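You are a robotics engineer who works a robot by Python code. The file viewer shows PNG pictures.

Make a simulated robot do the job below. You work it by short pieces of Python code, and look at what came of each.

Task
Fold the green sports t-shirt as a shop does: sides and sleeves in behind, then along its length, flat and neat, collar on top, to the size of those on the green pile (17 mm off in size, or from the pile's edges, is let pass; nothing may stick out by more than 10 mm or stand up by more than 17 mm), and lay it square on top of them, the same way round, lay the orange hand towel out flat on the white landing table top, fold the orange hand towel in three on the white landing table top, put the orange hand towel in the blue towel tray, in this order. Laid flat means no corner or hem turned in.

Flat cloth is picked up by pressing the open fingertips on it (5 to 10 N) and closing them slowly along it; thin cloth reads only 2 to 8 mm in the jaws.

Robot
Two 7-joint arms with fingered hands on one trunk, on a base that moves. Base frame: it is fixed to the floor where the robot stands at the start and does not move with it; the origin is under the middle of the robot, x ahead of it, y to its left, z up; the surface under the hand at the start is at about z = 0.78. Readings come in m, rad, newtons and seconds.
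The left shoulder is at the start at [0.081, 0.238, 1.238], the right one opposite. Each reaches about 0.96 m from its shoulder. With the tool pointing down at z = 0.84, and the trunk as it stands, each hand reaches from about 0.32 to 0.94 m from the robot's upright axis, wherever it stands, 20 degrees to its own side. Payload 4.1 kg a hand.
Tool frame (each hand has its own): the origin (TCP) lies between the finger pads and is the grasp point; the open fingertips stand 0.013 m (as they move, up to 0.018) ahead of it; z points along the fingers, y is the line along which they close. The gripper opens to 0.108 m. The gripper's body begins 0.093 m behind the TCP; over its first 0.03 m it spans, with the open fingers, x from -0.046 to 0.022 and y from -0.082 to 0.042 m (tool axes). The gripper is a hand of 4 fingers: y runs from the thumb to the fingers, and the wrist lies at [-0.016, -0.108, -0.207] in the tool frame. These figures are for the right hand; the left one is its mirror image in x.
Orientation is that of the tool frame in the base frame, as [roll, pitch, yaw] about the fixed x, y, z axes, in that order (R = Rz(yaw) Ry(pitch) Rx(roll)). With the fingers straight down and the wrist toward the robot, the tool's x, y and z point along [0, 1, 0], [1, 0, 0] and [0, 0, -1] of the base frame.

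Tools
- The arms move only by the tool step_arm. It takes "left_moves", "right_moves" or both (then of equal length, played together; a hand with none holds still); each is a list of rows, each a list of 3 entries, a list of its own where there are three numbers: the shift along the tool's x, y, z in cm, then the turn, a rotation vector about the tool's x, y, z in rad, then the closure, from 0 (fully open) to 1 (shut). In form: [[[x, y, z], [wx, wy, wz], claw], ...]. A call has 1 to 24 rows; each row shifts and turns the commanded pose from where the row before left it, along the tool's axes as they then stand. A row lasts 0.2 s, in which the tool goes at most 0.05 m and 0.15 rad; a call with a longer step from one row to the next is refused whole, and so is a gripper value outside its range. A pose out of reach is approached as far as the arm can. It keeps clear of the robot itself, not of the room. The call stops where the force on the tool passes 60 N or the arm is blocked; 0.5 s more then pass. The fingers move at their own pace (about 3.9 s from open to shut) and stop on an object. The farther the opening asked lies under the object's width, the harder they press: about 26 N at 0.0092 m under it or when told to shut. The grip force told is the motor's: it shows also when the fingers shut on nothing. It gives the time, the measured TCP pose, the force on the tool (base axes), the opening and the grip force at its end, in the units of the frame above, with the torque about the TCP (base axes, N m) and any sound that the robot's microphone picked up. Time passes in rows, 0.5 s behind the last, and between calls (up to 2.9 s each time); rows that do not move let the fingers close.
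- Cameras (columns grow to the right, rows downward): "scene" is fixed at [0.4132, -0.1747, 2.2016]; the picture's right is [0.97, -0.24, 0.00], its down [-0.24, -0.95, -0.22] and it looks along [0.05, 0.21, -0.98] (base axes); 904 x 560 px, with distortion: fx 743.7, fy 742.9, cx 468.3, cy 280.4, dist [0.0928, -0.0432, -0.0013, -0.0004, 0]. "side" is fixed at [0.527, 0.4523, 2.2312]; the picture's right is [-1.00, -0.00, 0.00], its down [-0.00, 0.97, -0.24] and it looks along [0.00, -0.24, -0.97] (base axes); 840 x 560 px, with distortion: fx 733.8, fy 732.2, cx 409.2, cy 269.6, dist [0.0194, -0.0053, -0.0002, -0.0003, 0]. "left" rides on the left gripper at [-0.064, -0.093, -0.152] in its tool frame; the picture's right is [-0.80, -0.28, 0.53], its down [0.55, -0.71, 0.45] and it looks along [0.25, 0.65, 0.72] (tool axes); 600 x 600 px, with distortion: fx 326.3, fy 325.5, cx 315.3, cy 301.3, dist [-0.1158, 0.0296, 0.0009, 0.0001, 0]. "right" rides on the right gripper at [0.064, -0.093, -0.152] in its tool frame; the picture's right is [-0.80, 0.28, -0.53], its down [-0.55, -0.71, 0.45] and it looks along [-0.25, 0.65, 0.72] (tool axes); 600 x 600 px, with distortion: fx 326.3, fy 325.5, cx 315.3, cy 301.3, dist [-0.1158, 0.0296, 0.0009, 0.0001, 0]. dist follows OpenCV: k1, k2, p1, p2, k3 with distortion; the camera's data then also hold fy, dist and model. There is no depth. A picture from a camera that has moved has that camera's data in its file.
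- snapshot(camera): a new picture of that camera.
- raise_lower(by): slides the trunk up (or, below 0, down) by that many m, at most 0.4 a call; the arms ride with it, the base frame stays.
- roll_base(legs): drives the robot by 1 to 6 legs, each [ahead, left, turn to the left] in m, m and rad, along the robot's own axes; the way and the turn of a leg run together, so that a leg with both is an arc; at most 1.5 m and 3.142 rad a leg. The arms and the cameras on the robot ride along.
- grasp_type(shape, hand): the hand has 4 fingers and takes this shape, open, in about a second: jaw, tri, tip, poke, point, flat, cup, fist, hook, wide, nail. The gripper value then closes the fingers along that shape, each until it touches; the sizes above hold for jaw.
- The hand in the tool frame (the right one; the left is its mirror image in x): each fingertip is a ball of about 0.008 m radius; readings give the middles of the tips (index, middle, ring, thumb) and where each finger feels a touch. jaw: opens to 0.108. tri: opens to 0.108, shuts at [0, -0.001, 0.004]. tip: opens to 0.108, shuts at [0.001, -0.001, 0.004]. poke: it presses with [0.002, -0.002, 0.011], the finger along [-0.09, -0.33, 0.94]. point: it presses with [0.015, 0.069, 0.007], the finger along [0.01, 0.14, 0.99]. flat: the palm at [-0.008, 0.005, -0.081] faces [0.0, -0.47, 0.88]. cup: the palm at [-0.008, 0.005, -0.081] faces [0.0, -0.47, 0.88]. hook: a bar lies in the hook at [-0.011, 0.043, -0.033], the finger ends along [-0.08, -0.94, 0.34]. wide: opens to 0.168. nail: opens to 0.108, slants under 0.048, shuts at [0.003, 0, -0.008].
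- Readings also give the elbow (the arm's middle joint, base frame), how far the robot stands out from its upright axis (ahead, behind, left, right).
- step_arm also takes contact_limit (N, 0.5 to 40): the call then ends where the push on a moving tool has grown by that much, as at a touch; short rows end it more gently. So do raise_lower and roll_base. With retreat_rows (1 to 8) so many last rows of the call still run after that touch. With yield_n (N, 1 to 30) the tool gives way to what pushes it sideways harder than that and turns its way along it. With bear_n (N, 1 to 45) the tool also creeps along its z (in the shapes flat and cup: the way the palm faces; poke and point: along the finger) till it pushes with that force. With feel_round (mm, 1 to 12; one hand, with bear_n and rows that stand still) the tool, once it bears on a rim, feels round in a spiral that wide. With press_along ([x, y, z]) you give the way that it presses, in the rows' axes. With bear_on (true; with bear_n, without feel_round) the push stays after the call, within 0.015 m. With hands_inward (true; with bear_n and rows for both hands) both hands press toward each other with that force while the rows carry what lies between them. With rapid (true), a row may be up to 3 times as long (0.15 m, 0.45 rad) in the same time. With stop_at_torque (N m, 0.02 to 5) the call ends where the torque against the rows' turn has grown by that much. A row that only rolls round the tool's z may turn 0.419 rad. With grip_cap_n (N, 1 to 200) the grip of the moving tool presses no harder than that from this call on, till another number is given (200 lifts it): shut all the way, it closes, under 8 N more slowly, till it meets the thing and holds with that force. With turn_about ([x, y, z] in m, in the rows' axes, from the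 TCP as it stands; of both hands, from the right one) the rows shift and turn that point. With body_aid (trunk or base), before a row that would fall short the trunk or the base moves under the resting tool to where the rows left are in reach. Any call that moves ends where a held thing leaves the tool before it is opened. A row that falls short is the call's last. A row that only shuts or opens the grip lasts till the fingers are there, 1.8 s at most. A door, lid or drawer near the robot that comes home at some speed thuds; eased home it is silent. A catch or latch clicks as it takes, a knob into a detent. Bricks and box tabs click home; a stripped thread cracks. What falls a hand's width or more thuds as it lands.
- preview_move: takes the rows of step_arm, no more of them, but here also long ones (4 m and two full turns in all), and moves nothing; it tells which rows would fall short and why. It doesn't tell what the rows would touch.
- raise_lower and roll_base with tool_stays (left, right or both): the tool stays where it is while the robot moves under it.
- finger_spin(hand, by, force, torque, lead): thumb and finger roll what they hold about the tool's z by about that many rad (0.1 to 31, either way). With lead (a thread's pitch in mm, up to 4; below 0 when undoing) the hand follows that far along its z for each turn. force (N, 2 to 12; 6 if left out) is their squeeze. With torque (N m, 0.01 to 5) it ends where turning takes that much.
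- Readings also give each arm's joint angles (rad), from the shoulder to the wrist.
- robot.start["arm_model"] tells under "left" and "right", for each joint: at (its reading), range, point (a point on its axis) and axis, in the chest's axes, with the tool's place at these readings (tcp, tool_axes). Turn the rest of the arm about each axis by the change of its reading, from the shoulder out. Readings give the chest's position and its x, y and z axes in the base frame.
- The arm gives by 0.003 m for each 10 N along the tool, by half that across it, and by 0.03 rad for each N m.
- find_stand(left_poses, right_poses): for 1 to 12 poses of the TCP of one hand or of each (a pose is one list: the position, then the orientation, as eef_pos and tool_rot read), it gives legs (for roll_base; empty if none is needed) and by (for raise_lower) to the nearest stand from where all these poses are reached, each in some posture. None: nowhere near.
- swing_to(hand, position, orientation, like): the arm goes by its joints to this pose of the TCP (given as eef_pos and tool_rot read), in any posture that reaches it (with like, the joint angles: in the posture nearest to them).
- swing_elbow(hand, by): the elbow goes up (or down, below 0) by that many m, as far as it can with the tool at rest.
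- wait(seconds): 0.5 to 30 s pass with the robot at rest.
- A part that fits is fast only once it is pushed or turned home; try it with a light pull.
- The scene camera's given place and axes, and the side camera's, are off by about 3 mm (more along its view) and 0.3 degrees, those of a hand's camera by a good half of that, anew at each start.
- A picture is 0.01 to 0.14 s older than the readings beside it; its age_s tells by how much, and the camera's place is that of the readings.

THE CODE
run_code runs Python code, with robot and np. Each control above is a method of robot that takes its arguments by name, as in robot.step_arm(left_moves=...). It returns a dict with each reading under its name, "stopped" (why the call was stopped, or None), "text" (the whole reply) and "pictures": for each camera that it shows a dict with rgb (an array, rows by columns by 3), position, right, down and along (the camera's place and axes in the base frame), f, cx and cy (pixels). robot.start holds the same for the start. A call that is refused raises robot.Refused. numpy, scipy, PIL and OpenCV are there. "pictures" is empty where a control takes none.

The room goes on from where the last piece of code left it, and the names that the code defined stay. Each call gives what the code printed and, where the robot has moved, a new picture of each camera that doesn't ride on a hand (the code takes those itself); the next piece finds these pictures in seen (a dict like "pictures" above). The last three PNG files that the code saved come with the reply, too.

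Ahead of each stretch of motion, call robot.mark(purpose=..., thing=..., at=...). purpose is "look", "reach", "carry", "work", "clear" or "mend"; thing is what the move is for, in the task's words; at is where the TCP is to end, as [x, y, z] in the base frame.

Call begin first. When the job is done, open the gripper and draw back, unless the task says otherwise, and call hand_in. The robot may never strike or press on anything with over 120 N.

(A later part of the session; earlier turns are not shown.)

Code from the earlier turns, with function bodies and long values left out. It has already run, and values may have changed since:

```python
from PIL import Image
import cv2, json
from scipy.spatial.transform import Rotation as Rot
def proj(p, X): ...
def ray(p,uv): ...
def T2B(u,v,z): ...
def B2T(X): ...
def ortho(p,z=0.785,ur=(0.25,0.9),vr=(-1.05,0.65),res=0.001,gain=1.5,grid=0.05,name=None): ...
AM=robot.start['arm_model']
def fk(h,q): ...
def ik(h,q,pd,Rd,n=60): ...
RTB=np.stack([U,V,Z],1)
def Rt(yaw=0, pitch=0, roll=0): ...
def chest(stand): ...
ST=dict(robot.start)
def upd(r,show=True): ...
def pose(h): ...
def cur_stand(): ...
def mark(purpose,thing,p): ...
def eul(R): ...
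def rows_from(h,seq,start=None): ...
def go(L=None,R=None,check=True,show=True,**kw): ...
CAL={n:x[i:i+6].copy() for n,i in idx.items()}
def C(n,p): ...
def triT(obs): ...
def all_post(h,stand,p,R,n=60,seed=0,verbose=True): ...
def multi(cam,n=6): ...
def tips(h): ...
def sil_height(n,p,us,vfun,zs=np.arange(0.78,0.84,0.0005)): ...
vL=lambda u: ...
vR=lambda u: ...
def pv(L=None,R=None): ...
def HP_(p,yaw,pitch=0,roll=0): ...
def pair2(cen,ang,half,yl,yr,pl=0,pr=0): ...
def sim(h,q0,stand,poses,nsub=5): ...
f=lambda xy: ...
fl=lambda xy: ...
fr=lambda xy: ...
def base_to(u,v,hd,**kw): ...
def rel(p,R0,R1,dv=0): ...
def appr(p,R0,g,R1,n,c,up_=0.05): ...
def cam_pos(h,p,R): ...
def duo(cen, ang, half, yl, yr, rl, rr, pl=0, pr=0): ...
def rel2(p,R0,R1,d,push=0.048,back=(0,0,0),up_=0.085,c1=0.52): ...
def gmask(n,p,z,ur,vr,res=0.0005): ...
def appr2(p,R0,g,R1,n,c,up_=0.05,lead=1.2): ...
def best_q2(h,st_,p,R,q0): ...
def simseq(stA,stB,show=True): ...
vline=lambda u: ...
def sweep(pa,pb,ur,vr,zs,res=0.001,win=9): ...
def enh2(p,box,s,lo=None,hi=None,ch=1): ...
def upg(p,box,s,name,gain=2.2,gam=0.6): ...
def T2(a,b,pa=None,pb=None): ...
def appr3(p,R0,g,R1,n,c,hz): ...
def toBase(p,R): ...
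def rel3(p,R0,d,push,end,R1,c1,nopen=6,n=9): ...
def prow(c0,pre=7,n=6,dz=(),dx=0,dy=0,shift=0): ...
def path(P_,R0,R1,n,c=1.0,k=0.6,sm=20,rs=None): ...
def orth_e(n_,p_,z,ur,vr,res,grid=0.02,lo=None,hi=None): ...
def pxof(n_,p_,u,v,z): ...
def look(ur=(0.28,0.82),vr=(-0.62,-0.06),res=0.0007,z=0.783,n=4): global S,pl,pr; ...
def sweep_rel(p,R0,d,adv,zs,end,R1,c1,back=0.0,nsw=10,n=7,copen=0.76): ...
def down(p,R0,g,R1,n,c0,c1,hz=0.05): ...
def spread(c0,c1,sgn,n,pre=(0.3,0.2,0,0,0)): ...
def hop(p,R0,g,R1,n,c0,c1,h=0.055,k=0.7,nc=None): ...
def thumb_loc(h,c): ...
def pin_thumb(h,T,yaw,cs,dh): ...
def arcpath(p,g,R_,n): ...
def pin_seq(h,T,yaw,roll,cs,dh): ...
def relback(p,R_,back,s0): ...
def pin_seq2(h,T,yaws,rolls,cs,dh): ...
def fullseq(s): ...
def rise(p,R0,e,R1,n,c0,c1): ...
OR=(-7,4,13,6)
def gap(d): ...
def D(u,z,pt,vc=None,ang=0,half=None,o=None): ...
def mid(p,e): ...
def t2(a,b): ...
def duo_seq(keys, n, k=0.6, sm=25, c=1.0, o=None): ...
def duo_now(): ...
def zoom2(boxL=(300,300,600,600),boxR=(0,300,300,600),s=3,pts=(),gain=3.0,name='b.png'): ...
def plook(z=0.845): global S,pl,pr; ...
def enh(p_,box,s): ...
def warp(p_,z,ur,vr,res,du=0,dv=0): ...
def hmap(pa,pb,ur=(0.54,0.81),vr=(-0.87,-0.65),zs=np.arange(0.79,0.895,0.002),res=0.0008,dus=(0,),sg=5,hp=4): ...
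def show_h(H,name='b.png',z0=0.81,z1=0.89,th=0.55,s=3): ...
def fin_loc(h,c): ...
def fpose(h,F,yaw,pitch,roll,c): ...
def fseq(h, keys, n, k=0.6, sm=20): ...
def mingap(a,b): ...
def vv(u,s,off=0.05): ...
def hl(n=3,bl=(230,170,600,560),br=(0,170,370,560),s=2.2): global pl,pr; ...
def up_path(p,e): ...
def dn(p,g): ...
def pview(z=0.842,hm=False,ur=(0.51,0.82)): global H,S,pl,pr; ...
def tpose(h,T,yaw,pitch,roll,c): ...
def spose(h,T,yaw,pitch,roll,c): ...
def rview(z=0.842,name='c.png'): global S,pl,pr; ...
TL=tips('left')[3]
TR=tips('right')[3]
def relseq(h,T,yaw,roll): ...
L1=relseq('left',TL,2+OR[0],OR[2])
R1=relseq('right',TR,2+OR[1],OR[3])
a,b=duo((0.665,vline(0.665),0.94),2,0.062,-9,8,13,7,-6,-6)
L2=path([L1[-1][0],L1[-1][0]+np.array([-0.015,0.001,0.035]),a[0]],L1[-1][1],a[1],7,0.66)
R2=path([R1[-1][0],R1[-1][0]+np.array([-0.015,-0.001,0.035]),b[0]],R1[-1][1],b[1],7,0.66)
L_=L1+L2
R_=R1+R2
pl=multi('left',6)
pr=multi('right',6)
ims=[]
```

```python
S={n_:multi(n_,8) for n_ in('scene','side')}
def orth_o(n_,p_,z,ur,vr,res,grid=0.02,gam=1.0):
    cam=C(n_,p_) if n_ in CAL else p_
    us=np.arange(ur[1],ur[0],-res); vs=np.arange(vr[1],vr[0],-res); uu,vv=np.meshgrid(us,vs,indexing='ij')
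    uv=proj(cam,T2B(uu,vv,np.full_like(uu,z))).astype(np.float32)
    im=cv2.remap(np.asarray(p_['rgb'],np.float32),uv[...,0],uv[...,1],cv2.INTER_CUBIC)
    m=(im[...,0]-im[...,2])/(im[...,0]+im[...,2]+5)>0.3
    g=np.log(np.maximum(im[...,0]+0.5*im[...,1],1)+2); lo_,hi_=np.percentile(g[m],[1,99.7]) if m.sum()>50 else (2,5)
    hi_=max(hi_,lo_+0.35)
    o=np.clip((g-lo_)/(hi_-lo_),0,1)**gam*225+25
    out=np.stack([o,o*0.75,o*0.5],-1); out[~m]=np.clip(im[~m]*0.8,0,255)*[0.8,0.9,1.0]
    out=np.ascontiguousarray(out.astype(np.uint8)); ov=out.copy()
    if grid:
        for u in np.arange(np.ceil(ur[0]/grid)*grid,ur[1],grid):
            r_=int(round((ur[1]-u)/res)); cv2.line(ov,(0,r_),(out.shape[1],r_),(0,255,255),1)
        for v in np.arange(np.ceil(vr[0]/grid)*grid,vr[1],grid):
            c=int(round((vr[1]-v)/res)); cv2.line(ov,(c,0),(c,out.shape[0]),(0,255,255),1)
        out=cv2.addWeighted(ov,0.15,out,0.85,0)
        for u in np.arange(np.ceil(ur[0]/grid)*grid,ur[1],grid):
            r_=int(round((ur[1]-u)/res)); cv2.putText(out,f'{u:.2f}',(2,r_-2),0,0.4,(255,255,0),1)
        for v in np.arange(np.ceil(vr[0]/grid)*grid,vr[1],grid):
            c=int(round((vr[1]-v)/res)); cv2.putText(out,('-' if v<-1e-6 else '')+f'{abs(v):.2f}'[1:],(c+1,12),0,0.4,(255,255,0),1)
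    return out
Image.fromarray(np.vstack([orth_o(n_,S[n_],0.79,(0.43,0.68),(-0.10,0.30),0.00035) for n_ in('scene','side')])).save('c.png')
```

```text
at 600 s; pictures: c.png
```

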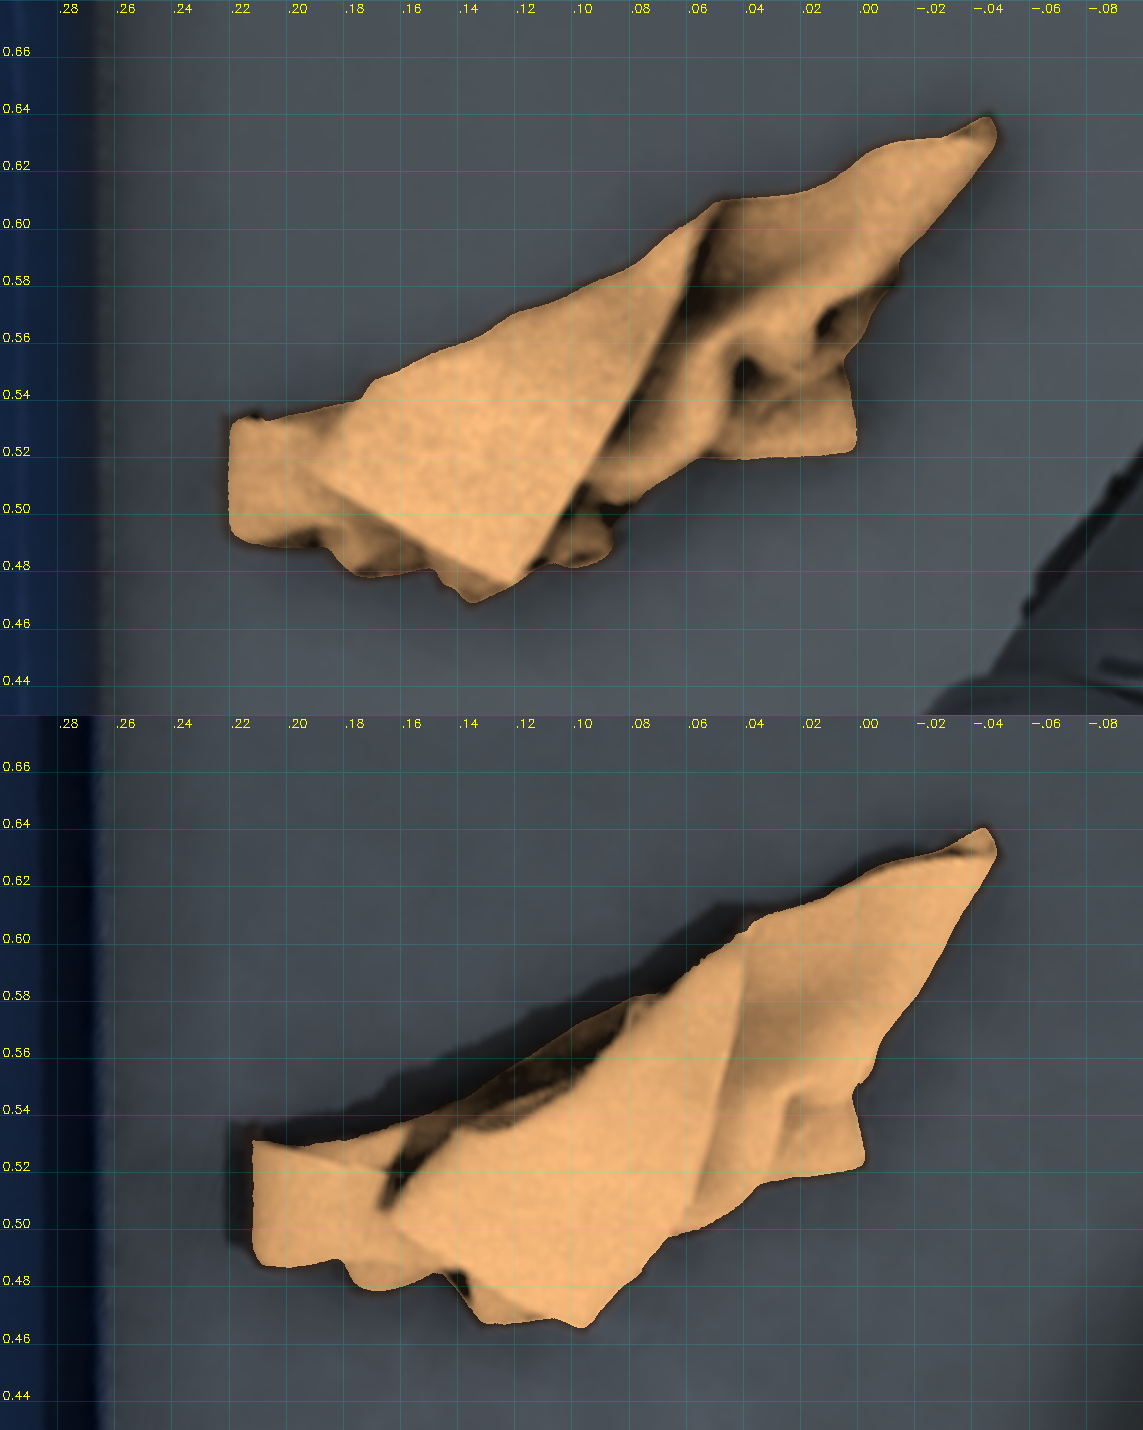

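```python
print(cur_stand()); print([k for k in ST.keys()])
S0={k:dict(v) for k,v in S.items()}
def o2px(n_,u,v,z=0.79): return proj(C(n_,S[n_]),T2B(np.array(u),np.array(v),np.array(z)))
def tri_o(a,b,z=0.79): return triT([('scene',S['scene'],o2px('scene',*a,z)),('side',S['side'],o2px('side',*b,z))])
for nm,a,b in (('A',(0.476,0.121),(0.466,0.096)),('B',(0.522,0.0005),(0.522,-0.002)),('C',(0.639,-0.045),(0.640,-0.044)),('D',(0.533,0.219),(0.531,0.211)),('D2',(0.492,0.219),(0.489,0.211)),('Aleft',(0.522,0.196),(0.503,0.163)),('Afar',(0.608,0.050),(0.600,0.041))):
    print(nm,tri_o(a,b))
print(AM['left']['range'],AM['right']['range'])
Image.fromarray(np.hstack([ortho(C(n,S[n]),z=0.781,ur=(0.28,0.85),vr=(-0.15,0.56),res=0.0008,gain=1.9,grid=0.05) for n in('scene','side')])).save('c.png')
```

```text
(np.float64(0.09601350319443905), np.float64(-0.31568696077654435), np.float64(-26.741352973815573), 1.3605)
['stopped', 'text', 'time', 'left_eef_pos', 'left_tool_rot', 'left_wrist_force', 'left_ft_torque', 'left_gripper_width', 'left_grip_force', 'left_shape', 'left_fingertips', 'left_joint angles', 'left_elbow', 'right_eef_pos', 'right_tool_rot', 'right_wrist_force', 'right_ft_torque', 'right_gripper_width', 'right_grip_force', 'right_shape', 'right_fingertips', 'right_joint angles', 'right_elbow', 'trunk travel left (down, up)', 'robot x, y, heading', 'stands out', 'chest position', 'chest axes', 'pictures', 'arm_model', "left joints allow a turn about the tool's z of", "right joints allow a turn about the tool's z of", 'left_mean force', 'right_mean force', 'right_touch', 'stopped in row 4 (left hand)', 'stopped in row 2 (right hand)', 'right hand out of reach, approached as far as the arm can', 'stopped in row 4 (right hand)', 'stopped in row 9 (left hand)', 'left_touch']
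A (array([0.4718, 0.1039, 0.8469]), [array([ 0.5, -0. ]), array([0.5, 0.1])])
B (array([ 0.5219, -0.0008,  0.795 ]), [array([ 0.3, -0. ]), array([0.3, 0. ])])
C (array([ 0.6398, -0.0446,  0.7871]), [array([ 0.1, -0. ]), array([0.1, 0. ])])
D (array([0.5315, 0.2123, 0.8076]), [array([ 0.4, -0. ]), array([0.5, 0.1])])
D2 (array([0.4905, 0.2121, 0.8085]), [array([ 0.2, -0. ]), array([0.2, 0. ])])
Aleft (array([0.5113, 0.1691, 0.8692]), [array([-0.6,  0. ]), array([-0.6, -0.1])])
Afar (array([0.602 , 0.0445, 0.8152]), [array([-0.8,  0.1]), array([-0.8, -0.2])])
[[-1.15192, 2.96706], [-0.40143, 2.56563], [-2.56563, 2.56563], [0.03491, 2.51327], [-2.86234, 2.86234], [-2.00713, 2.00713], [-3.00197, 3.00197]] [[-1.15192, 2.96706], [-0.40143, 2.56563], [-2.56563, 2.56563], [0.03491, 2.51327], [-2.86234, 2.86234], [-2.00713, 2.00713], [-3.00197, 3.00197]]
at 600 s; pictures: c.png
```

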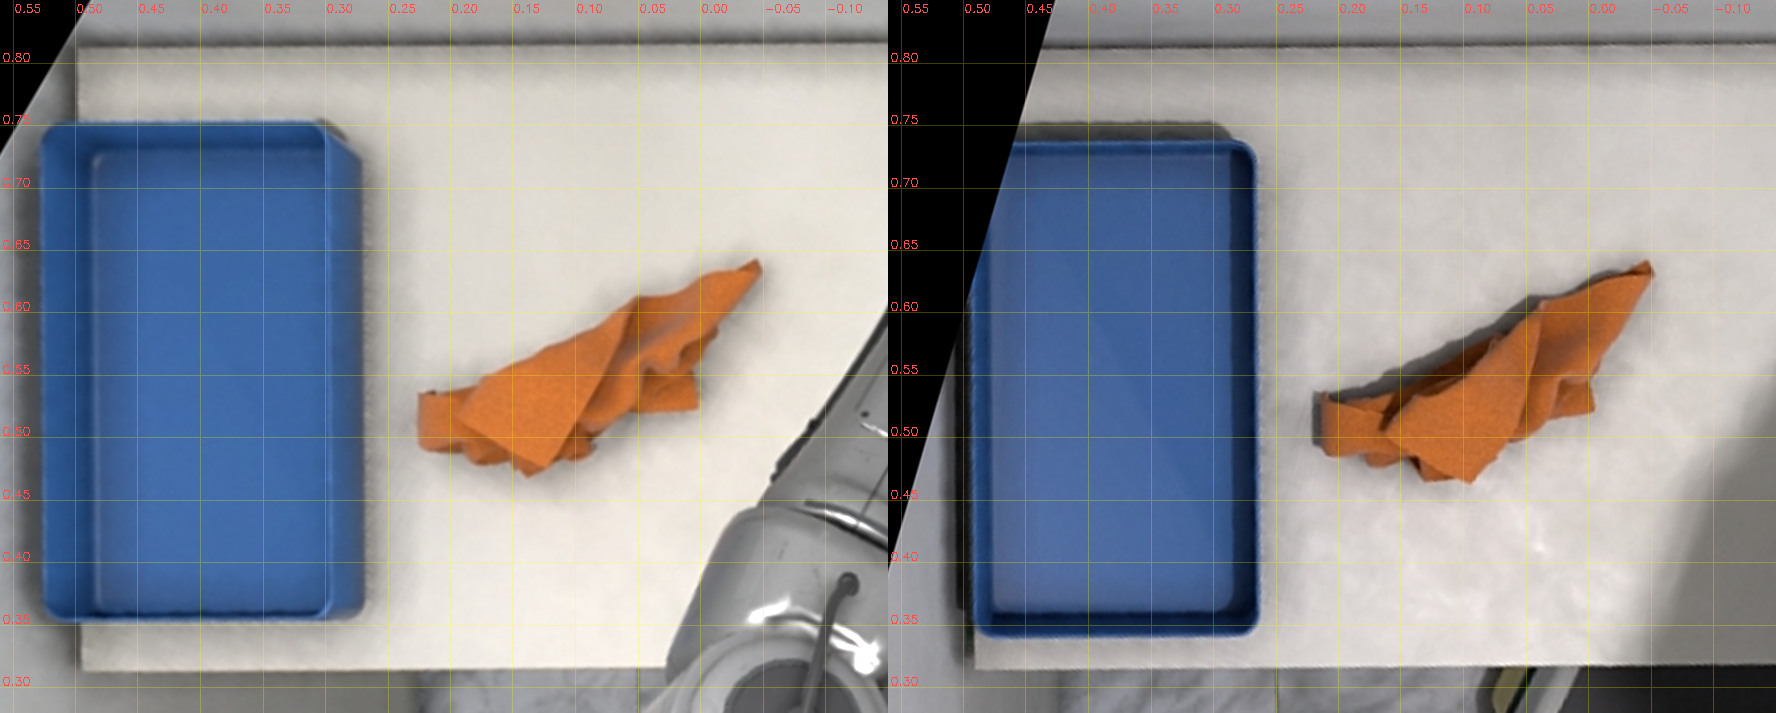

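```python
def relpose(stand,x,y,z,yaw,pitch=0,roll=0):
    u,v,hd,_=stand; d=Rot.from_euler('z',np.radians(hd)).apply([x,y,0]); return np.array([u+d[0],v+d[1],z]),Rt(hd+yaw,pitch,roll)
st=cur_stand()
gL=relpose(st,0.46,0.17,0.96,-10,0,0); gR=relpose(st,0.46,-0.02,0.96,10,0,0)
pL,RL=pose('left'); pR,RR=pose('right')
L_=path([pL,0.5*(pL+gL[0])+[0,0,0.02],gL[0]],RL,gL[1],12,np.linspace(0.64,0.5,12))
R_=path([pR,0.5*(pR+gR[0])+[0,0,0.02],gR[0]],RR,gR[1],12,np.linspace(0.64,0.5,12))
for h,s_ in(('left',L_),('right',R_)):
    q,e,el,wr,mg=sim(h,ST[h+'_joint angles'],st,[(a,b) for a,b,c in s_]); 
    loc=Rot.from_euler('z',-np.radians(st[2])).apply(el[-1]-[st[0],st[1],0])
    print(h,np.round(q,2),e,mg,'elbow rel',np.round(loc,2),'elb range',np.round(el.min(0),2),np.round(el.max(0),2))
print(mingap(L_,R_)); print(robot.preview_move(left_moves=rows_from('left',L_),right_moves=rows_from('right',R_))['text'])
print(ST['trunk travel left (down, up)'])
```

```text
left [ 0.88  1.08 -1.7   2.4   0.08 -1.26  1.72] 9.363223856798709e-05 0.11041385987157692 elbow rel [0.32 0.53 1.26] elb range [ 0.6  -0.28  1.2 ] [0.64 0.01 1.26]
right [ 0.15  0.08 -0.84  2.16 -0.26 -1.69  0.65] 0.0001761710555872655 0.3156819989021209 elbow rel [ 0.15 -0.25  0.98] elb range [ 0.12 -0.78  0.98] [ 0.26 -0.6   1.11]
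0.07621498090172403
every row is in reach
left fingertips at the last pose, as now bent (base frame): [[0.687, -0.206, 0.955], [0.693, -0.189, 0.955], [0.7, -0.173, 0.959], [0.641, -0.178, 0.957]]
right fingertips at the last pose, as now bent (base frame): [[0.658, -0.366, 0.955], [0.658, -0.385, 0.955], [0.659, -0.403, 0.958], [0.605, -0.377, 0.956]]
[-0.867, 0.073]
at 600 s; pictures: scene, side
```

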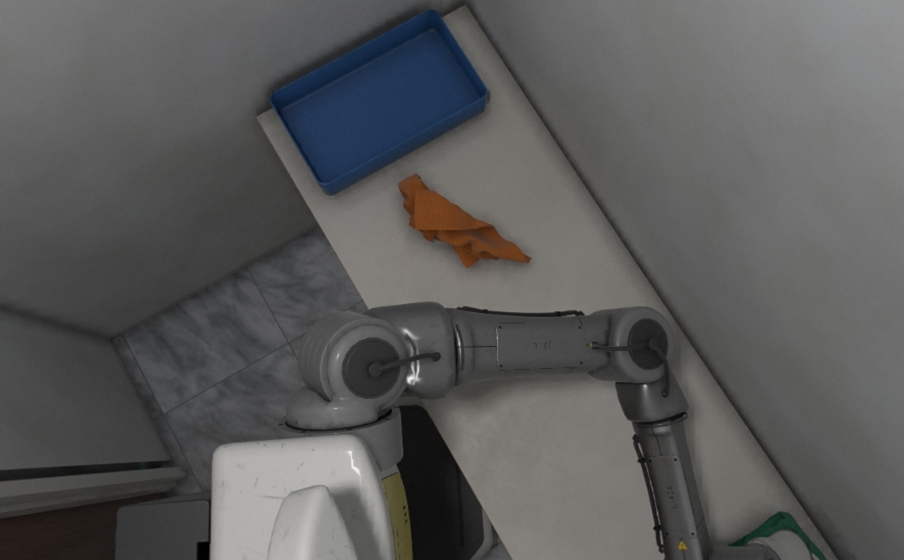

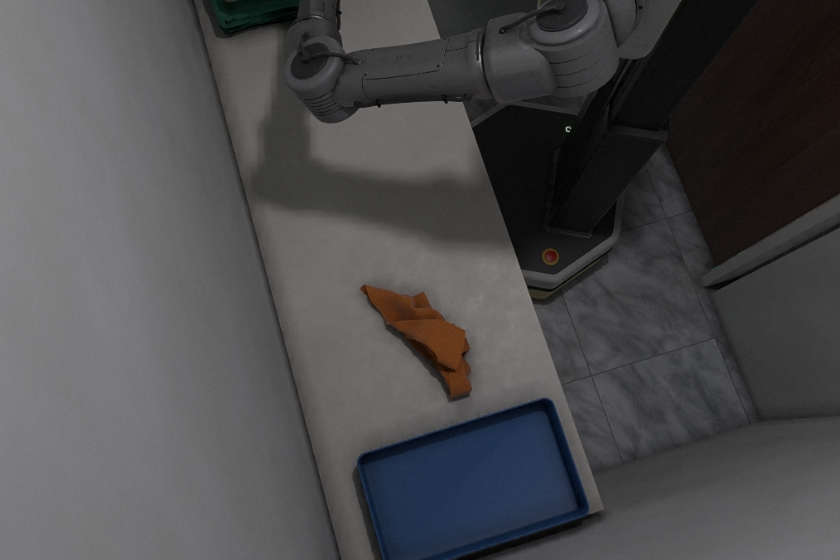

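```python
P0=all_post('left',st,*gL,n=40)
qa=np.array(ST['left_joint angles']); c_,Rc_=chest(st)
for qb in P0:
    if qb[5]<0 and abs(qb[4])<1.5:
        pts=[Rc_@fk('left',qa+(qb-qa)*s)[0]+c_ for s in np.linspace(0,1,7)]
        print(np.round(qb,2),np.round(pts,2).tolist())
```

```text
[ 0.83  1.08 -1.63  2.4   0.09 -1.28  1.67] elb [0.61 0.02 1.25] margin 0.11
   [ 1.2   1.06 -2.07  2.39  0.03 -1.19  2.  ] elb [ 0.65 -0.03  1.33] margin 0.12
   [ 0.18  0.67 -0.38  2.28 -2.73  1.5  -2.56] elb [0.46 0.02 1.06] margin 0.14
   [ 0.62  1.02 -0.95  2.28 -2.65  1.33 -2.  ] elb [0.58 0.03 1.2 ] margin 0.22
   [ 0.97  1.08 -1.38  2.29 -2.66  1.23 -1.69] elb [ 0.63 -0.01  1.29] margin 0.21
   [ 1.47  0.95 -1.96  2.29 -2.73  1.11 -1.21] elb [ 0.67 -0.11  1.39] margin 0.14
[ 0.83  1.08 -1.63  2.4   0.09 -1.28  1.67] [[0.66, -0.7, 0.94], [0.67, -0.65, 0.93], [0.67, -0.59, 0.93], [0.66, -0.53, 0.93], [0.64, -0.48, 0.93], [0.61, -0.42, 0.94], [0.58, -0.37, 0.96]]
[ 1.2   1.06 -2.07  2.39  0.03 -1.19  2.  ] [[0.66, -0.7, 0.94], [0.67, -0.65, 0.94], [0.67, -0.6, 0.94], [0.66, -0.55, 0.94], [0.64, -0.49, 0.94], [0.62, -0.43, 0.95], [0.58, -0.37, 0.96]]
at 600 s; pictures: none, as the robot has not moved
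```

```python
def family(h,stand,p,R,q0=None,n=25):
    c,Rc=chest(stand); out=[]; rg=np.array(AM[h]['range'])
    for q3 in np.linspace(-1.8,0.3,12):
        for q2 in (0.1,0.6):
            q,e=ik(h,[0.4,q2,q3,2.0,0,-1.5,-q3],Rc.T@(np.array(p)-c),Rc.T@R,n=60)
            if e<1e-3 and q[5]<0.3 and abs(q[4])<2.0: out.append((Rc@fk(h,q)[2][3]+c,q))
    out.sort(key=lambda t:t[0][2]); return out
for stand in ((-0.02,0.0,0,1.36),(-0.02,0.0,0,1.43),(-0.03,-0.1,0,1.40),(-0.03,-0.05,10,1.40)):
    for (p,yw,pt) in (((0.45,0.17,0.95),-10,0),((0.45,0.17,0.95),-10,20),((0.50,0.21,0.80),0,0),((0.6,0.1,1.15),0,30),((0.6,0.1,1.15),0,0)):
        F=family('left',stand,p,Rt(yw,pt,0))
        print(stand,p,yw,pt,[ (np.round(F[i][0],2).tolist(),np.round(F[i][1][5],2)) for i in (0,len(F)//2,-1)] if F else None)
```

```text
(-0.02, 0.0, 0, 1.36) (0.45, 0.17, 0.95) -10 0 [([0.06, 0.21, 0.97], np.float64(-1.6)), ([0.12, 0.41, 1.02], np.float64(-1.53)), ([0.27, 0.53, 1.22], np.float64(-1.28))]
(-0.02, 0.0, 0, 1.36) (0.45, 0.17, 0.95) -10 20 [([-0.02, 0.28, 0.98], np.float64(-1.04)), ([0.07, 0.47, 1.05], np.float64(-1.08)), ([0.25, 0.54, 1.2], np.float64(-1.26))]
(-0.02, 0.0, 0, 1.36) (0.5, 0.21, 0.8) 0 0 [([0.06, 0.25, 0.97], np.float64(-1.12)), ([0.1, 0.4, 1.01], np.float64(-1.1)), ([0.27, 0.5, 1.16], np.float64(-1.02))]
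(-0.02, 0.0, 0, 1.36) (0.6, 0.1, 1.15) 0 30 [([0.22, 0.2, 1.01], np.float64(-1.46)), ([0.27, 0.33, 1.05], np.float64(-1.57)), ([0.32, 0.41, 1.13], np.float64(-1.61))]
(-0.02, 0.0, 0, 1.36) (0.6, 0.1, 1.15) 0 0 [([0.36, 0.35, 1.14], np.float64(-1.95)), ([0.38, 0.39, 1.19], np.float64(-1.85)), ([0.39, 0.43, 1.26], np.float64(-1.7))]
(-0.02, 0.0, 0, 1.43) (0.45, 0.17, 0.95) -10 0 [([0.03, 0.21, 1.04], np.float64(-1.36)), ([0.09, 0.42, 1.09], np.float64(-1.31)), ([0.27, 0.52, 1.27], np.float64(-1.15))]
(-0.02, 0.0, 0, 1.43) (0.45, 0.17, 0.95) -10 20 [([-0.05, 0.27, 1.06], np.float64(-0.81)), ([0.05, 0.45, 1.11], np.float64(-0.89)), ([0.24, 0.52, 1.24], np.float64(-1.18))]
(-0.02, 0.0, 0, 1.43) (0.5, 0.21, 0.8) 0 0 [([0.06, 0.23, 1.04], np.float64(-0.9)), ([0.1, 0.38, 1.07], np.float64(-0.91)), ([0.26, 0.47, 1.19], np.float64(-0.9))]
(-0.02, 0.0, 0, 1.43) (0.6, 0.1, 1.15) 0 30 [([0.16, 0.2, 1.06], np.float64(-1.23)), ([0.23, 0.34, 1.1], np.float64(-1.38)), ([0.32, 0.44, 1.23], np.float64(-1.5))]
(-0.02, 0.0, 0, 1.43) (0.6, 0.1, 1.15) 0 0 [([0.28, 0.2, 1.11], np.float64(-1.87)), ([0.32, 0.34, 1.16], np.float64(-1.83)), ([0.35, 0.39, 1.21], np.float64(-1.74))]
(-0.03, -0.1, 0, 1.4) (0.45, 0.17, 0.95) -10 0 [([0.05, 0.12, 1.01], np.float64(-1.52)), ([0.04, 0.31, 1.05], np.float64(-1.33)), ([0.23, 0.47, 1.32], np.float64(-0.89))]
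(-0.03, -0.1, 0, 1.4) (0.45, 0.17, 0.95) -10 20 [([-0.03, 0.13, 1.02], np.float64(-1.02)), ([-0.04, 0.28, 1.05], np.float64(-0.82)), ([0.19, 0.48, 1.29], np.float64(-0.93))]
(-0.03, -0.1, 0, 1.4) (0.5, 0.21, 0.8) 0 0 [([0.07, 0.13, 1.01], np.float64(-1.02)), ([0.08, 0.34, 1.07], np.float64(-0.86)), ([0.23, 0.43, 1.22], np.float64(-0.72))]
(-0.03, -0.1, 0, 1.4) (0.6, 0.1, 1.15) 0 30 [([0.17, 0.11, 1.03], np.float64(-1.29)), ([0.2, 0.31, 1.09], np.float64(-1.32)), ([0.27, 0.43, 1.27], np.float64(-1.3))]
(-0.03, -0.1, 0, 1.4) (0.6, 0.1, 1.15) 0 0 [([0.28, 0.12, 1.09], np.float64(-1.93)), ([0.29, 0.24, 1.12], np.float64(-1.88)), ([0.3, 0.35, 1.19], np.float64(-1.71))]
(-0.03, -0.05, 10, 1.4) (0.45, 0.17, 0.95) -10 0 [([0.04, 0.19, 1.01], np.float64(-1.47)), ([0.07, 0.38, 1.06], np.float64(-1.34)), ([0.21, 0.5, 1.26], np.float64(-1.05))]
(-0.03, -0.05, 10, 1.4) (0.45, 0.17, 0.95) -10 20 [([-0.04, 0.18, 1.01], np.float64(-0.98)), ([-0.0, 0.38, 1.06], np.float64(-0.87)), ([0.17, 0.51, 1.23], np.float64(-1.0))]
(-0.03, -0.05, 10, 1.4) (0.5, 0.21, 0.8) 0 0 [([0.06, 0.2, 1.02], np.float64(-0.98)), ([0.08, 0.35, 1.05], np.float64(-0.93)), ([0.21, 0.45, 1.18], np.float64(-0.81))]
(-0.03, -0.05, 10, 1.4) (0.6, 0.1, 1.15) 0 30 [([0.17, 0.18, 1.05], np.float64(-1.26)), ([0.2, 0.31, 1.09], np.float64(-1.33)), ([0.27, 0.42, 1.21], np.float64(-1.36))]
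(-0.03, -0.05, 10, 1.4) (0.6, 0.1, 1.15) 0 0 [([0.26, 0.15, 1.11], np.float64(-1.84)), ([0.29, 0.31, 1.16], np.float64(-1.77)), ([0.31, 0.36, 1.21], np.float64(-1.67))]
at 600 s; pictures: none, as the robot has not moved
```

```python
gL=relpose(st,0.47,0.20,0.96,-5,0,0); gR=relpose(st,0.47,0.02,0.96,8,0,0)
F=family('left',st,*gL)
for e_,q in F[::3]: print(np.round(e_,2),np.round(q,2))
qb=F[3][1]; print(np.round(qb,2))
for s in np.linspace(0,1,9):
    p_,R__,pts,_=fk('left',qa+(qb-qa)*s); print(np.round(Rc_@p_+c_,3),np.round((Rc_@R__)[:,2],2),'elb',np.round(Rc_@pts[3]+c_,2))
```

```text
[ 0.27 -0.16  0.97] [-0.05 -0.03 -0.26  2.31 -0.12 -1.64  0.09]
[ 0.33 -0.08  0.98] [-0.02  0.24 -0.42  2.33 -0.02 -1.62  0.4 ]
[ 0.34 -0.06  0.99] [-0.    0.31 -0.46  2.34 -0.   -1.61  0.47]
[ 0.36 -0.03  1.  ] [ 0.02  0.4  -0.52  2.35  0.03 -1.59  0.58]
[ 0.37 -0.02  1.  ] [ 0.03  0.44 -0.54  2.35  0.04 -1.58  0.62]
[0.44 0.03 1.06] [ 0.14  0.69 -0.73  2.37  0.11 -1.51  0.92]
[0.51 0.06 1.12] [ 0.31  0.91 -0.99  2.38  0.14 -1.42  1.22]
[0.59 0.05 1.23] [ 0.71  1.12 -1.49  2.39  0.12 -1.29  1.63]
[-0.02  0.24 -0.42  2.33 -0.02 -1.62  0.4 ]
[ 0.66  -0.699  0.942] [-0.12 -0.22 -0.97] elb [ 0.6  -0.29  1.2 ]
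[ 0.613 -0.688  0.934] [-0.2  -0.19 -0.96] elb [ 0.58 -0.26  1.15]
[ 0.582 -0.672  0.937] [-0.24 -0.18 -0.95] elb [ 0.56 -0.24  1.11]
[ 0.568 -0.648  0.945] [-0.26 -0.18 -0.95] elb [ 0.53 -0.21  1.08]
[ 0.568 -0.614  0.954] [-0.24 -0.18 -0.95] elb [ 0.5  -0.19  1.05]
[ 0.578 -0.567  0.96 ] [-0.2  -0.18 -0.96] elb [ 0.46 -0.16  1.02]
[ 0.591 -0.507  0.962] [-0.14 -0.15 -0.98] elb [ 0.42 -0.13  1.  ]
[ 0.602 -0.434  0.961] [-0.07 -0.1  -0.99] elb [ 0.37 -0.1   0.99]
[ 0.606 -0.349  0.96 ] [-0. -0. -1.] elb [ 0.33 -0.08  0.98]
at 600 s; pictures: none, as the robot has not moved
```

```python
def swing(h,p,R,like):
    return upd(robot.swing_to(hand=h,position=[float(x) for x in RTB@np.array(p)],orientation=[float(x) for x in Rot.from_matrix(RTB@R).as_euler('xyz')],like=[float(x) for x in like]))
mark('clear','green sports t-shirt',gL[0])
r=swing('left',gL[0],gL[1],F[2][1])
pR,RR=pose('right')
R_=path([pR,0.5*(pR+gR[0])+[0,0,0.015],gR[0]],RR,gR[1],11,np.linspace(0.64,0.5,11))
mark('clear','green sports t-shirt',gR[0])
r=go(R=R_)
S={n_:multi(n_,6) for n_ in('scene','side')}
Image.fromarray(np.hstack([orth_e(n_,S[n_],z,(0.53,0.82),(-0.80,-0.62),0.0004,grid=0.02) for z in (0.785,0.842) for n_ in('scene','side')])).save('c.png')
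```

```text
left p [ 0.6058 -0.3477  0.96  ] yaw -31.7 z [-0.  0. -1.] F [-2.7 -0.7 -0.9] w 0.0347 gf 0.2 elb [ 0.32 -0.07  0.99] q [-0.02  0.24 -0.43  2.33 -0.04 -1.61  0.4 ]
right p [ 0.6674 -0.8195  0.9401] yaw 10.2 z [-0.13  0.1  -0.99] F [ 0.4 -1.4 -1.5] w 0.0371 gf 0.1 elb [ 0.26 -0.78  1.11] q [ 0.7   0.39 -0.35  1.3   0.82 -1.32 -0.18]
t 602.7 base [ 0.096 -0.316] hd -26.7 chest z 1.3608 out [0.81, 0.29, 0.39, 0.42]
left p [ 0.6063 -0.347   0.9602] yaw -31.7 z [-0.  0. -1.] F [-3.3  0.4 -0.8] w 0.0347 gf 0.0 elb [ 0.32 -0.07  0.99] q [-0.01  0.24 -0.43  2.33 -0.03 -1.61  0.41]
right p [ 0.5254 -0.5092  0.9589] yaw -18.9 z [-0. -0. -1.] F [ 0.6 -1.2 -1.2] w 0.0528 gf 0.1 elb [ 0.18 -0.67  1.01] q [ 0.38  0.22 -1.05  2.09 -0.13 -1.74  1.02]
t 606.0 base [ 0.096 -0.316] hd -26.7 chest z 1.3607 out [0.54, 0.29, 0.39, 0.36]
{"right joints allow a turn about the tool's z of": [0.524, -4.887]}
at 606 s; pictures: scene, side, c.png
```

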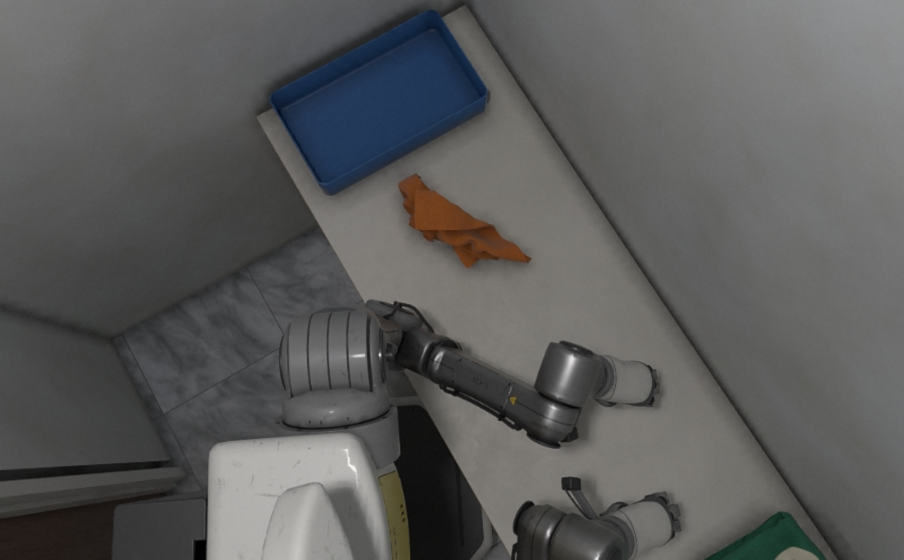

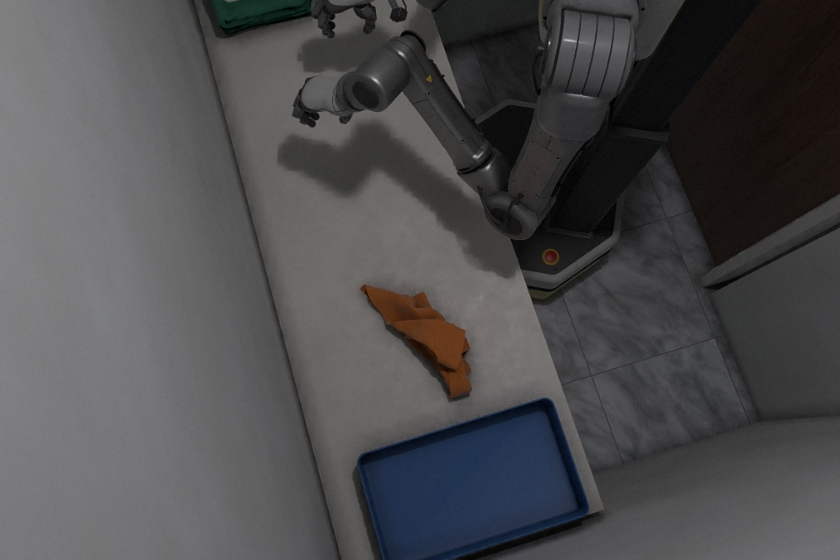

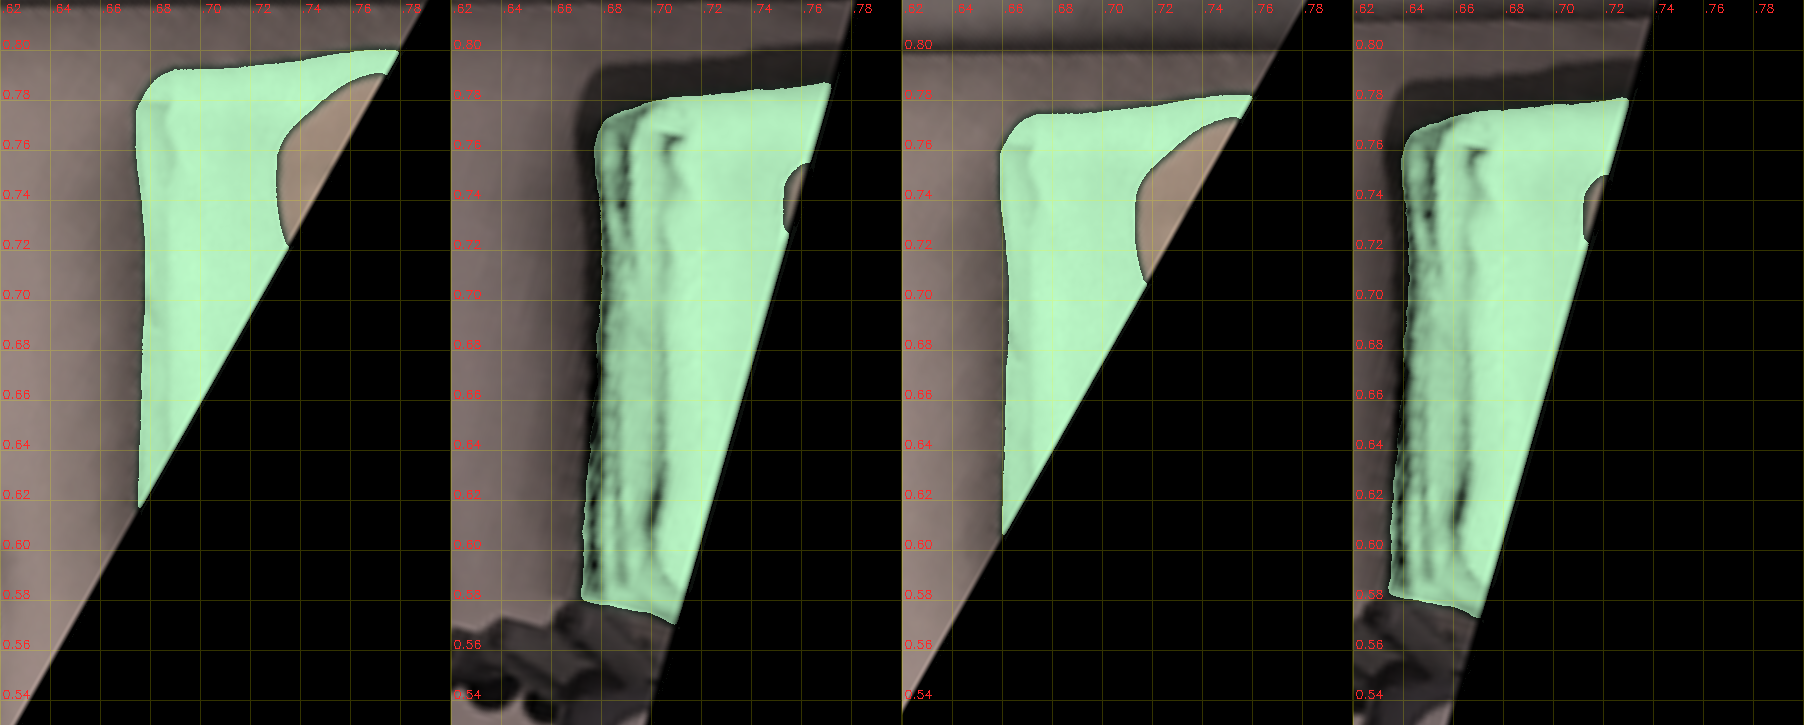

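```python
pl=multi('left',4); pr=multi('right',6)
Image.fromarray(np.hstack([np.clip(pl['rgb']*1.5,0,255).astype(np.uint8),np.clip(pr['rgb']*1.5,0,255).astype(np.uint8)])).save('a.png')
uv=proj(pr,T2B(np.array([0.56,0.78,0.78,0.56]),np.array([-0.67,-0.67,-0.85,-0.85]),np.array([0.78,0.78,0.85,0.85]))); print(uv)
x0,y0=np.maximum(uv.min(0)-25,0).astype(int); x1,y1=np.minimum(uv.max(0)+25,600).astype(int)
Image.fromarray(enh(pr,(x0,y0,x1,y1),6)).save('c.png')
```

```text
[[345.73113902 408.06372916]
 [340.8448014  268.78612144]
 [448.96499183 283.75919849]
 [479.25631308 413.46966869]]
at 606 s; pictures: a.png, c.png
```

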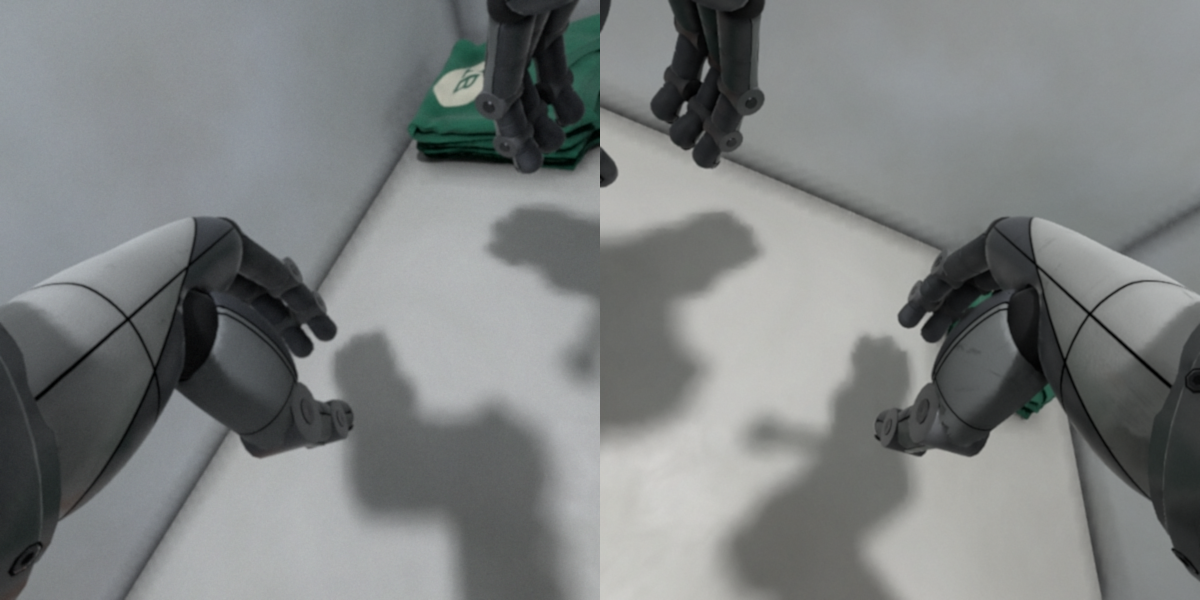

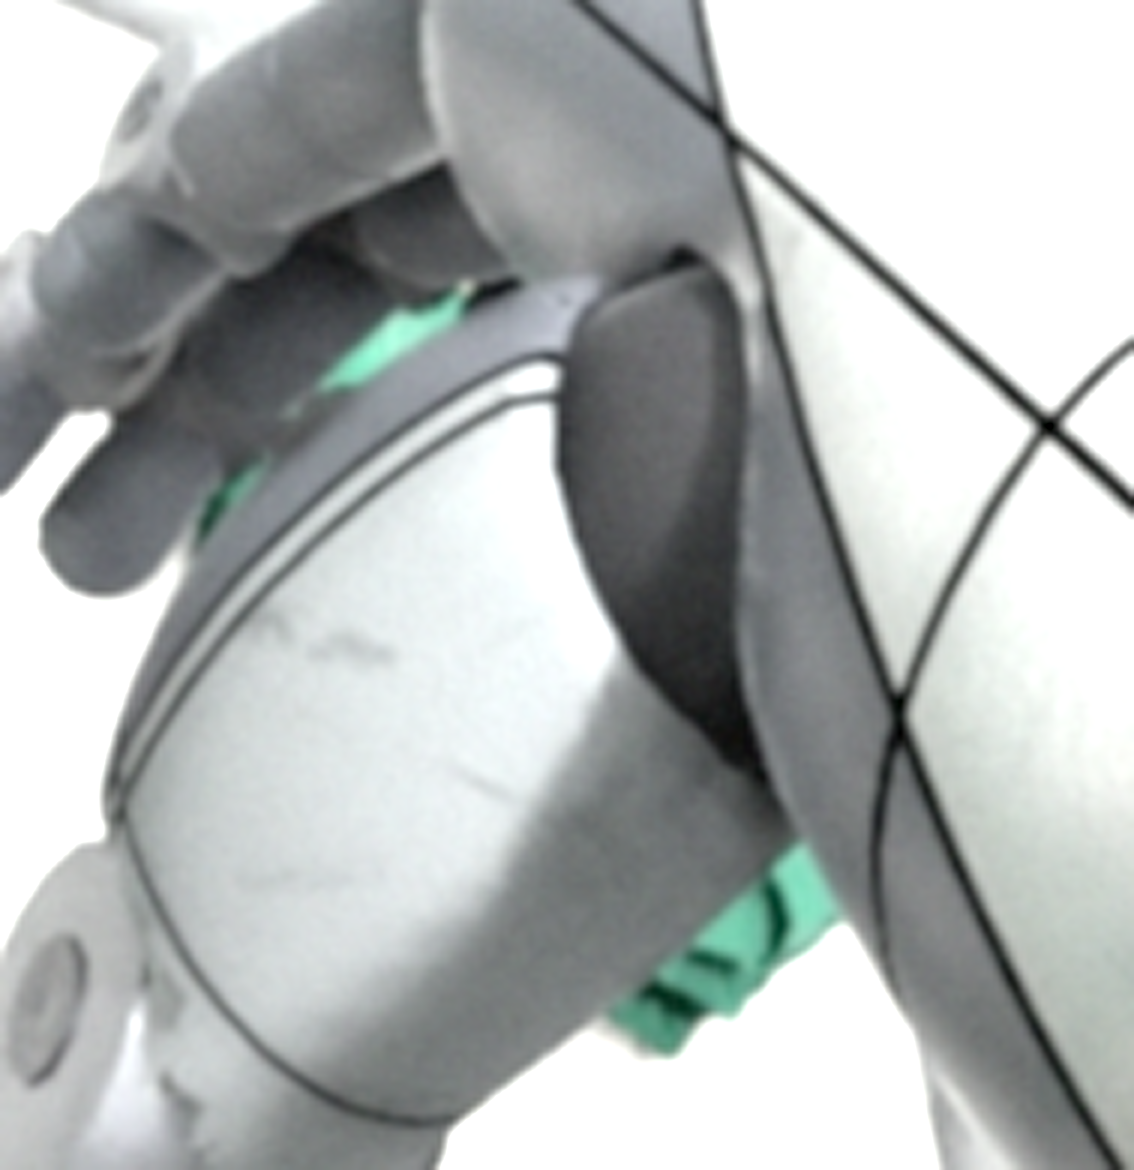

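```python
pl=multi('left',10)
im=cv2.resize(np.asarray(pl['rgb'],np.float32)[10:190,395:600],None,fx=7,fy=7,interpolation=cv2.INTER_CUBIC)
im=np.ascontiguousarray((np.clip(im/110,0,1)**0.7*255).astype(np.uint8))
for z,col in ((0.7805,(255,0,0)),(0.823,(255,255,0)),(0.845,(255,0,255))):
    q=proj(pl,T2B(np.array([0.575,0.776,0.783,0.58]),np.array([-0.673,-0.667,-0.843,-0.853]),np.full(4,z)))
    cv2.polylines(im,[np.round((q-[395,10]+0.5)*7).astype(np.int32)],True,col,1)
Image.fromarray(im).save('c.png')
```

```text
at 606 s; pictures: c.png
```

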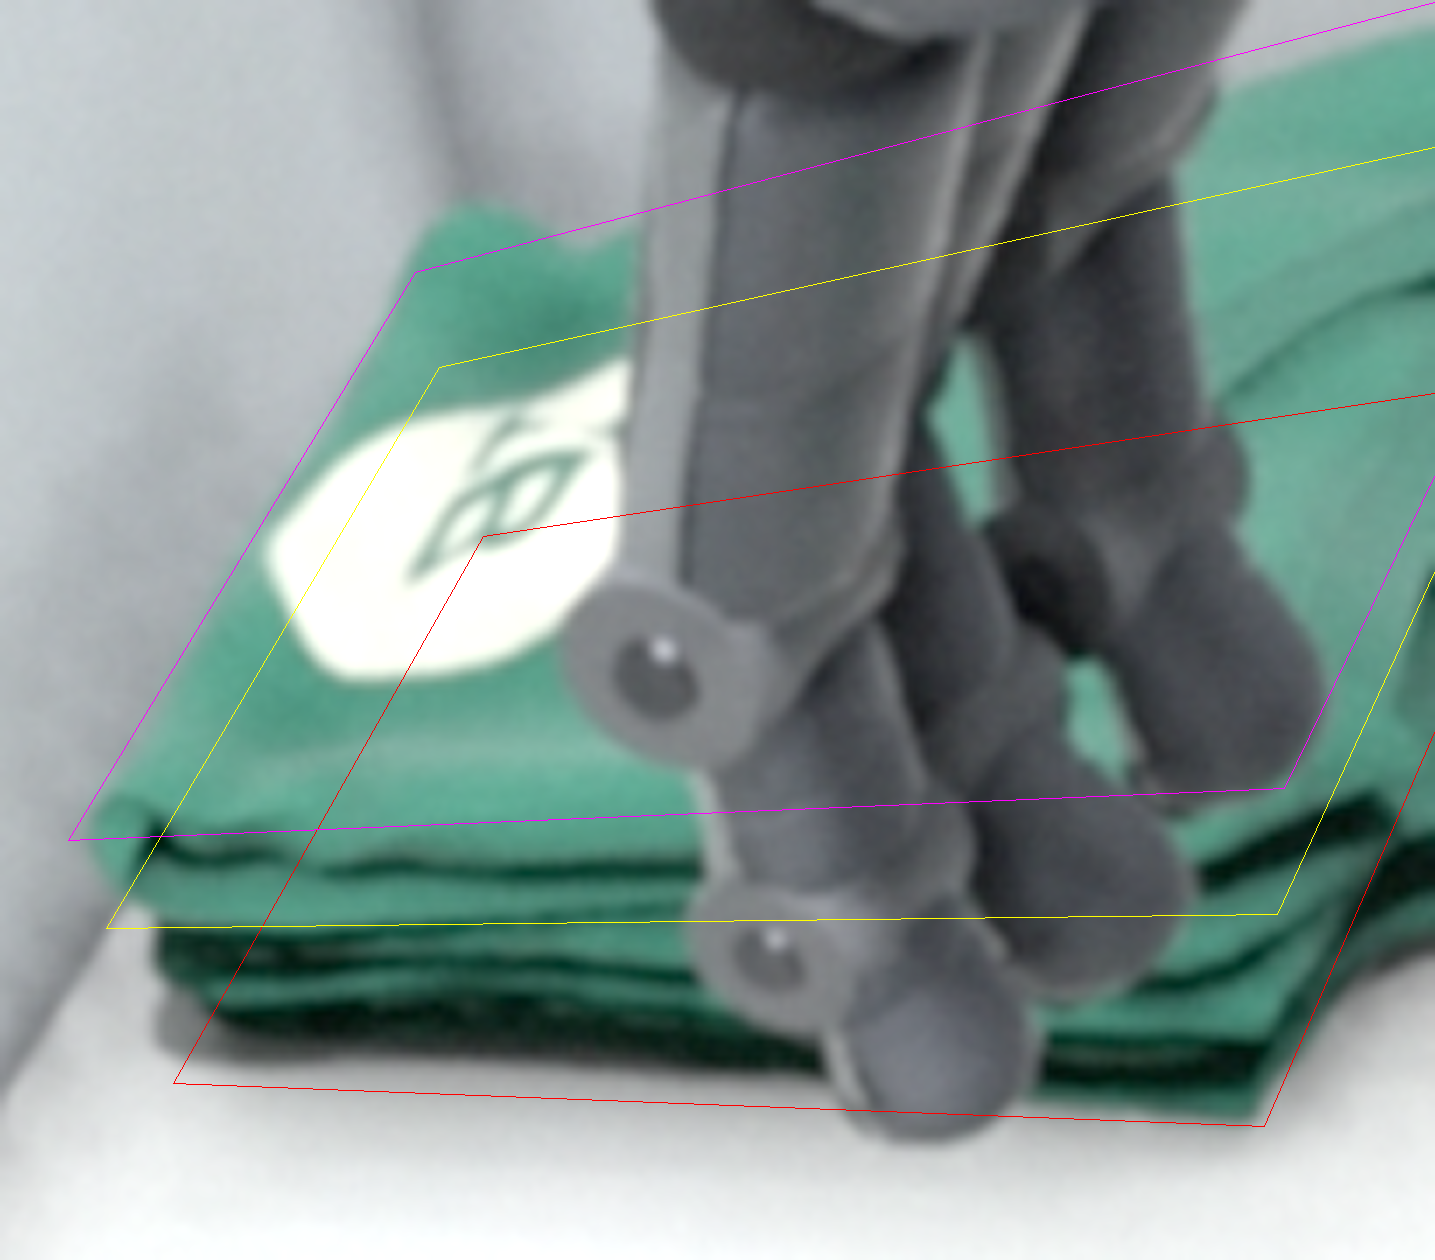

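```python
def rayT(p,uv): return B2T(np.array(p['position'])),B2T(ray(p,uv)[0])
for nm,px in (('corner top',(470,205)),('dip',(580,248)),('right edge mid',(1230,95)),('right edge near',(1430,25)),('left corner top',(120,797)),('left edge top',(450,745))):
    o,d=rayT(pl,(px[0]/7+395-0.5,px[1]/7+10-0.5))
    print(nm,[np.round(o+d*(v-o[1])/d[1],3).tolist() for v in ((-0.82,-0.83,-0.84,-0.85) if 'left' not in nm else (-0.67,-0.68,-0.69))])
c0=cam_pos('left',np.array([0.6621,-0.6953,0.9409]),duo((0.665,vline(0.665),0.94),2,0.062,-9,8,13,7,-6,-6)[0][1]); print(c0)
for z in (0.845,0.85,0.855,0.86,0.865): print(z,np.round(c0+(np.array([0.785,-0.841,0.842])-c0)*(c0[2]-z)/(c0[2]-0.842),3))
```

```text
corner top [[0.755, -0.82, 0.868], [0.76, -0.83, 0.863], [0.766, -0.84, 0.858], [0.772, -0.85, 0.853]]
dip [[0.735, -0.82, 0.856], [0.74, -0.83, 0.85], [0.745, -0.84, 0.845], [0.751, -0.85, 0.839]]
right edge mid [[0.627, -0.82, 0.858], [0.63, -0.83, 0.853], [0.633, -0.84, 0.847], [0.635, -0.85, 0.842]]
right edge near [[0.602, -0.82, 0.861], [0.604, -0.83, 0.856], [0.607, -0.84, 0.85], [0.609, -0.85, 0.845]]
left corner top [[0.763, -0.67, 0.852], [0.772, -0.68, 0.844], [0.78, -0.69, 0.836]]
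left edge top [[0.695, -0.67, 0.86], [0.702, -0.68, 0.852], [0.708, -0.69, 0.844]]
[ 0.58372555 -0.71405548  1.11223207]
0.845 [ 0.783 -0.84   0.845]
0.85 [ 0.779 -0.837  0.85 ]
0.855 [ 0.775 -0.835  0.855]
0.86 [ 0.772 -0.833  0.86 ]
0.865 [ 0.768 -0.83   0.865]
at 606 s; pictures: none, as the robot has not moved
```

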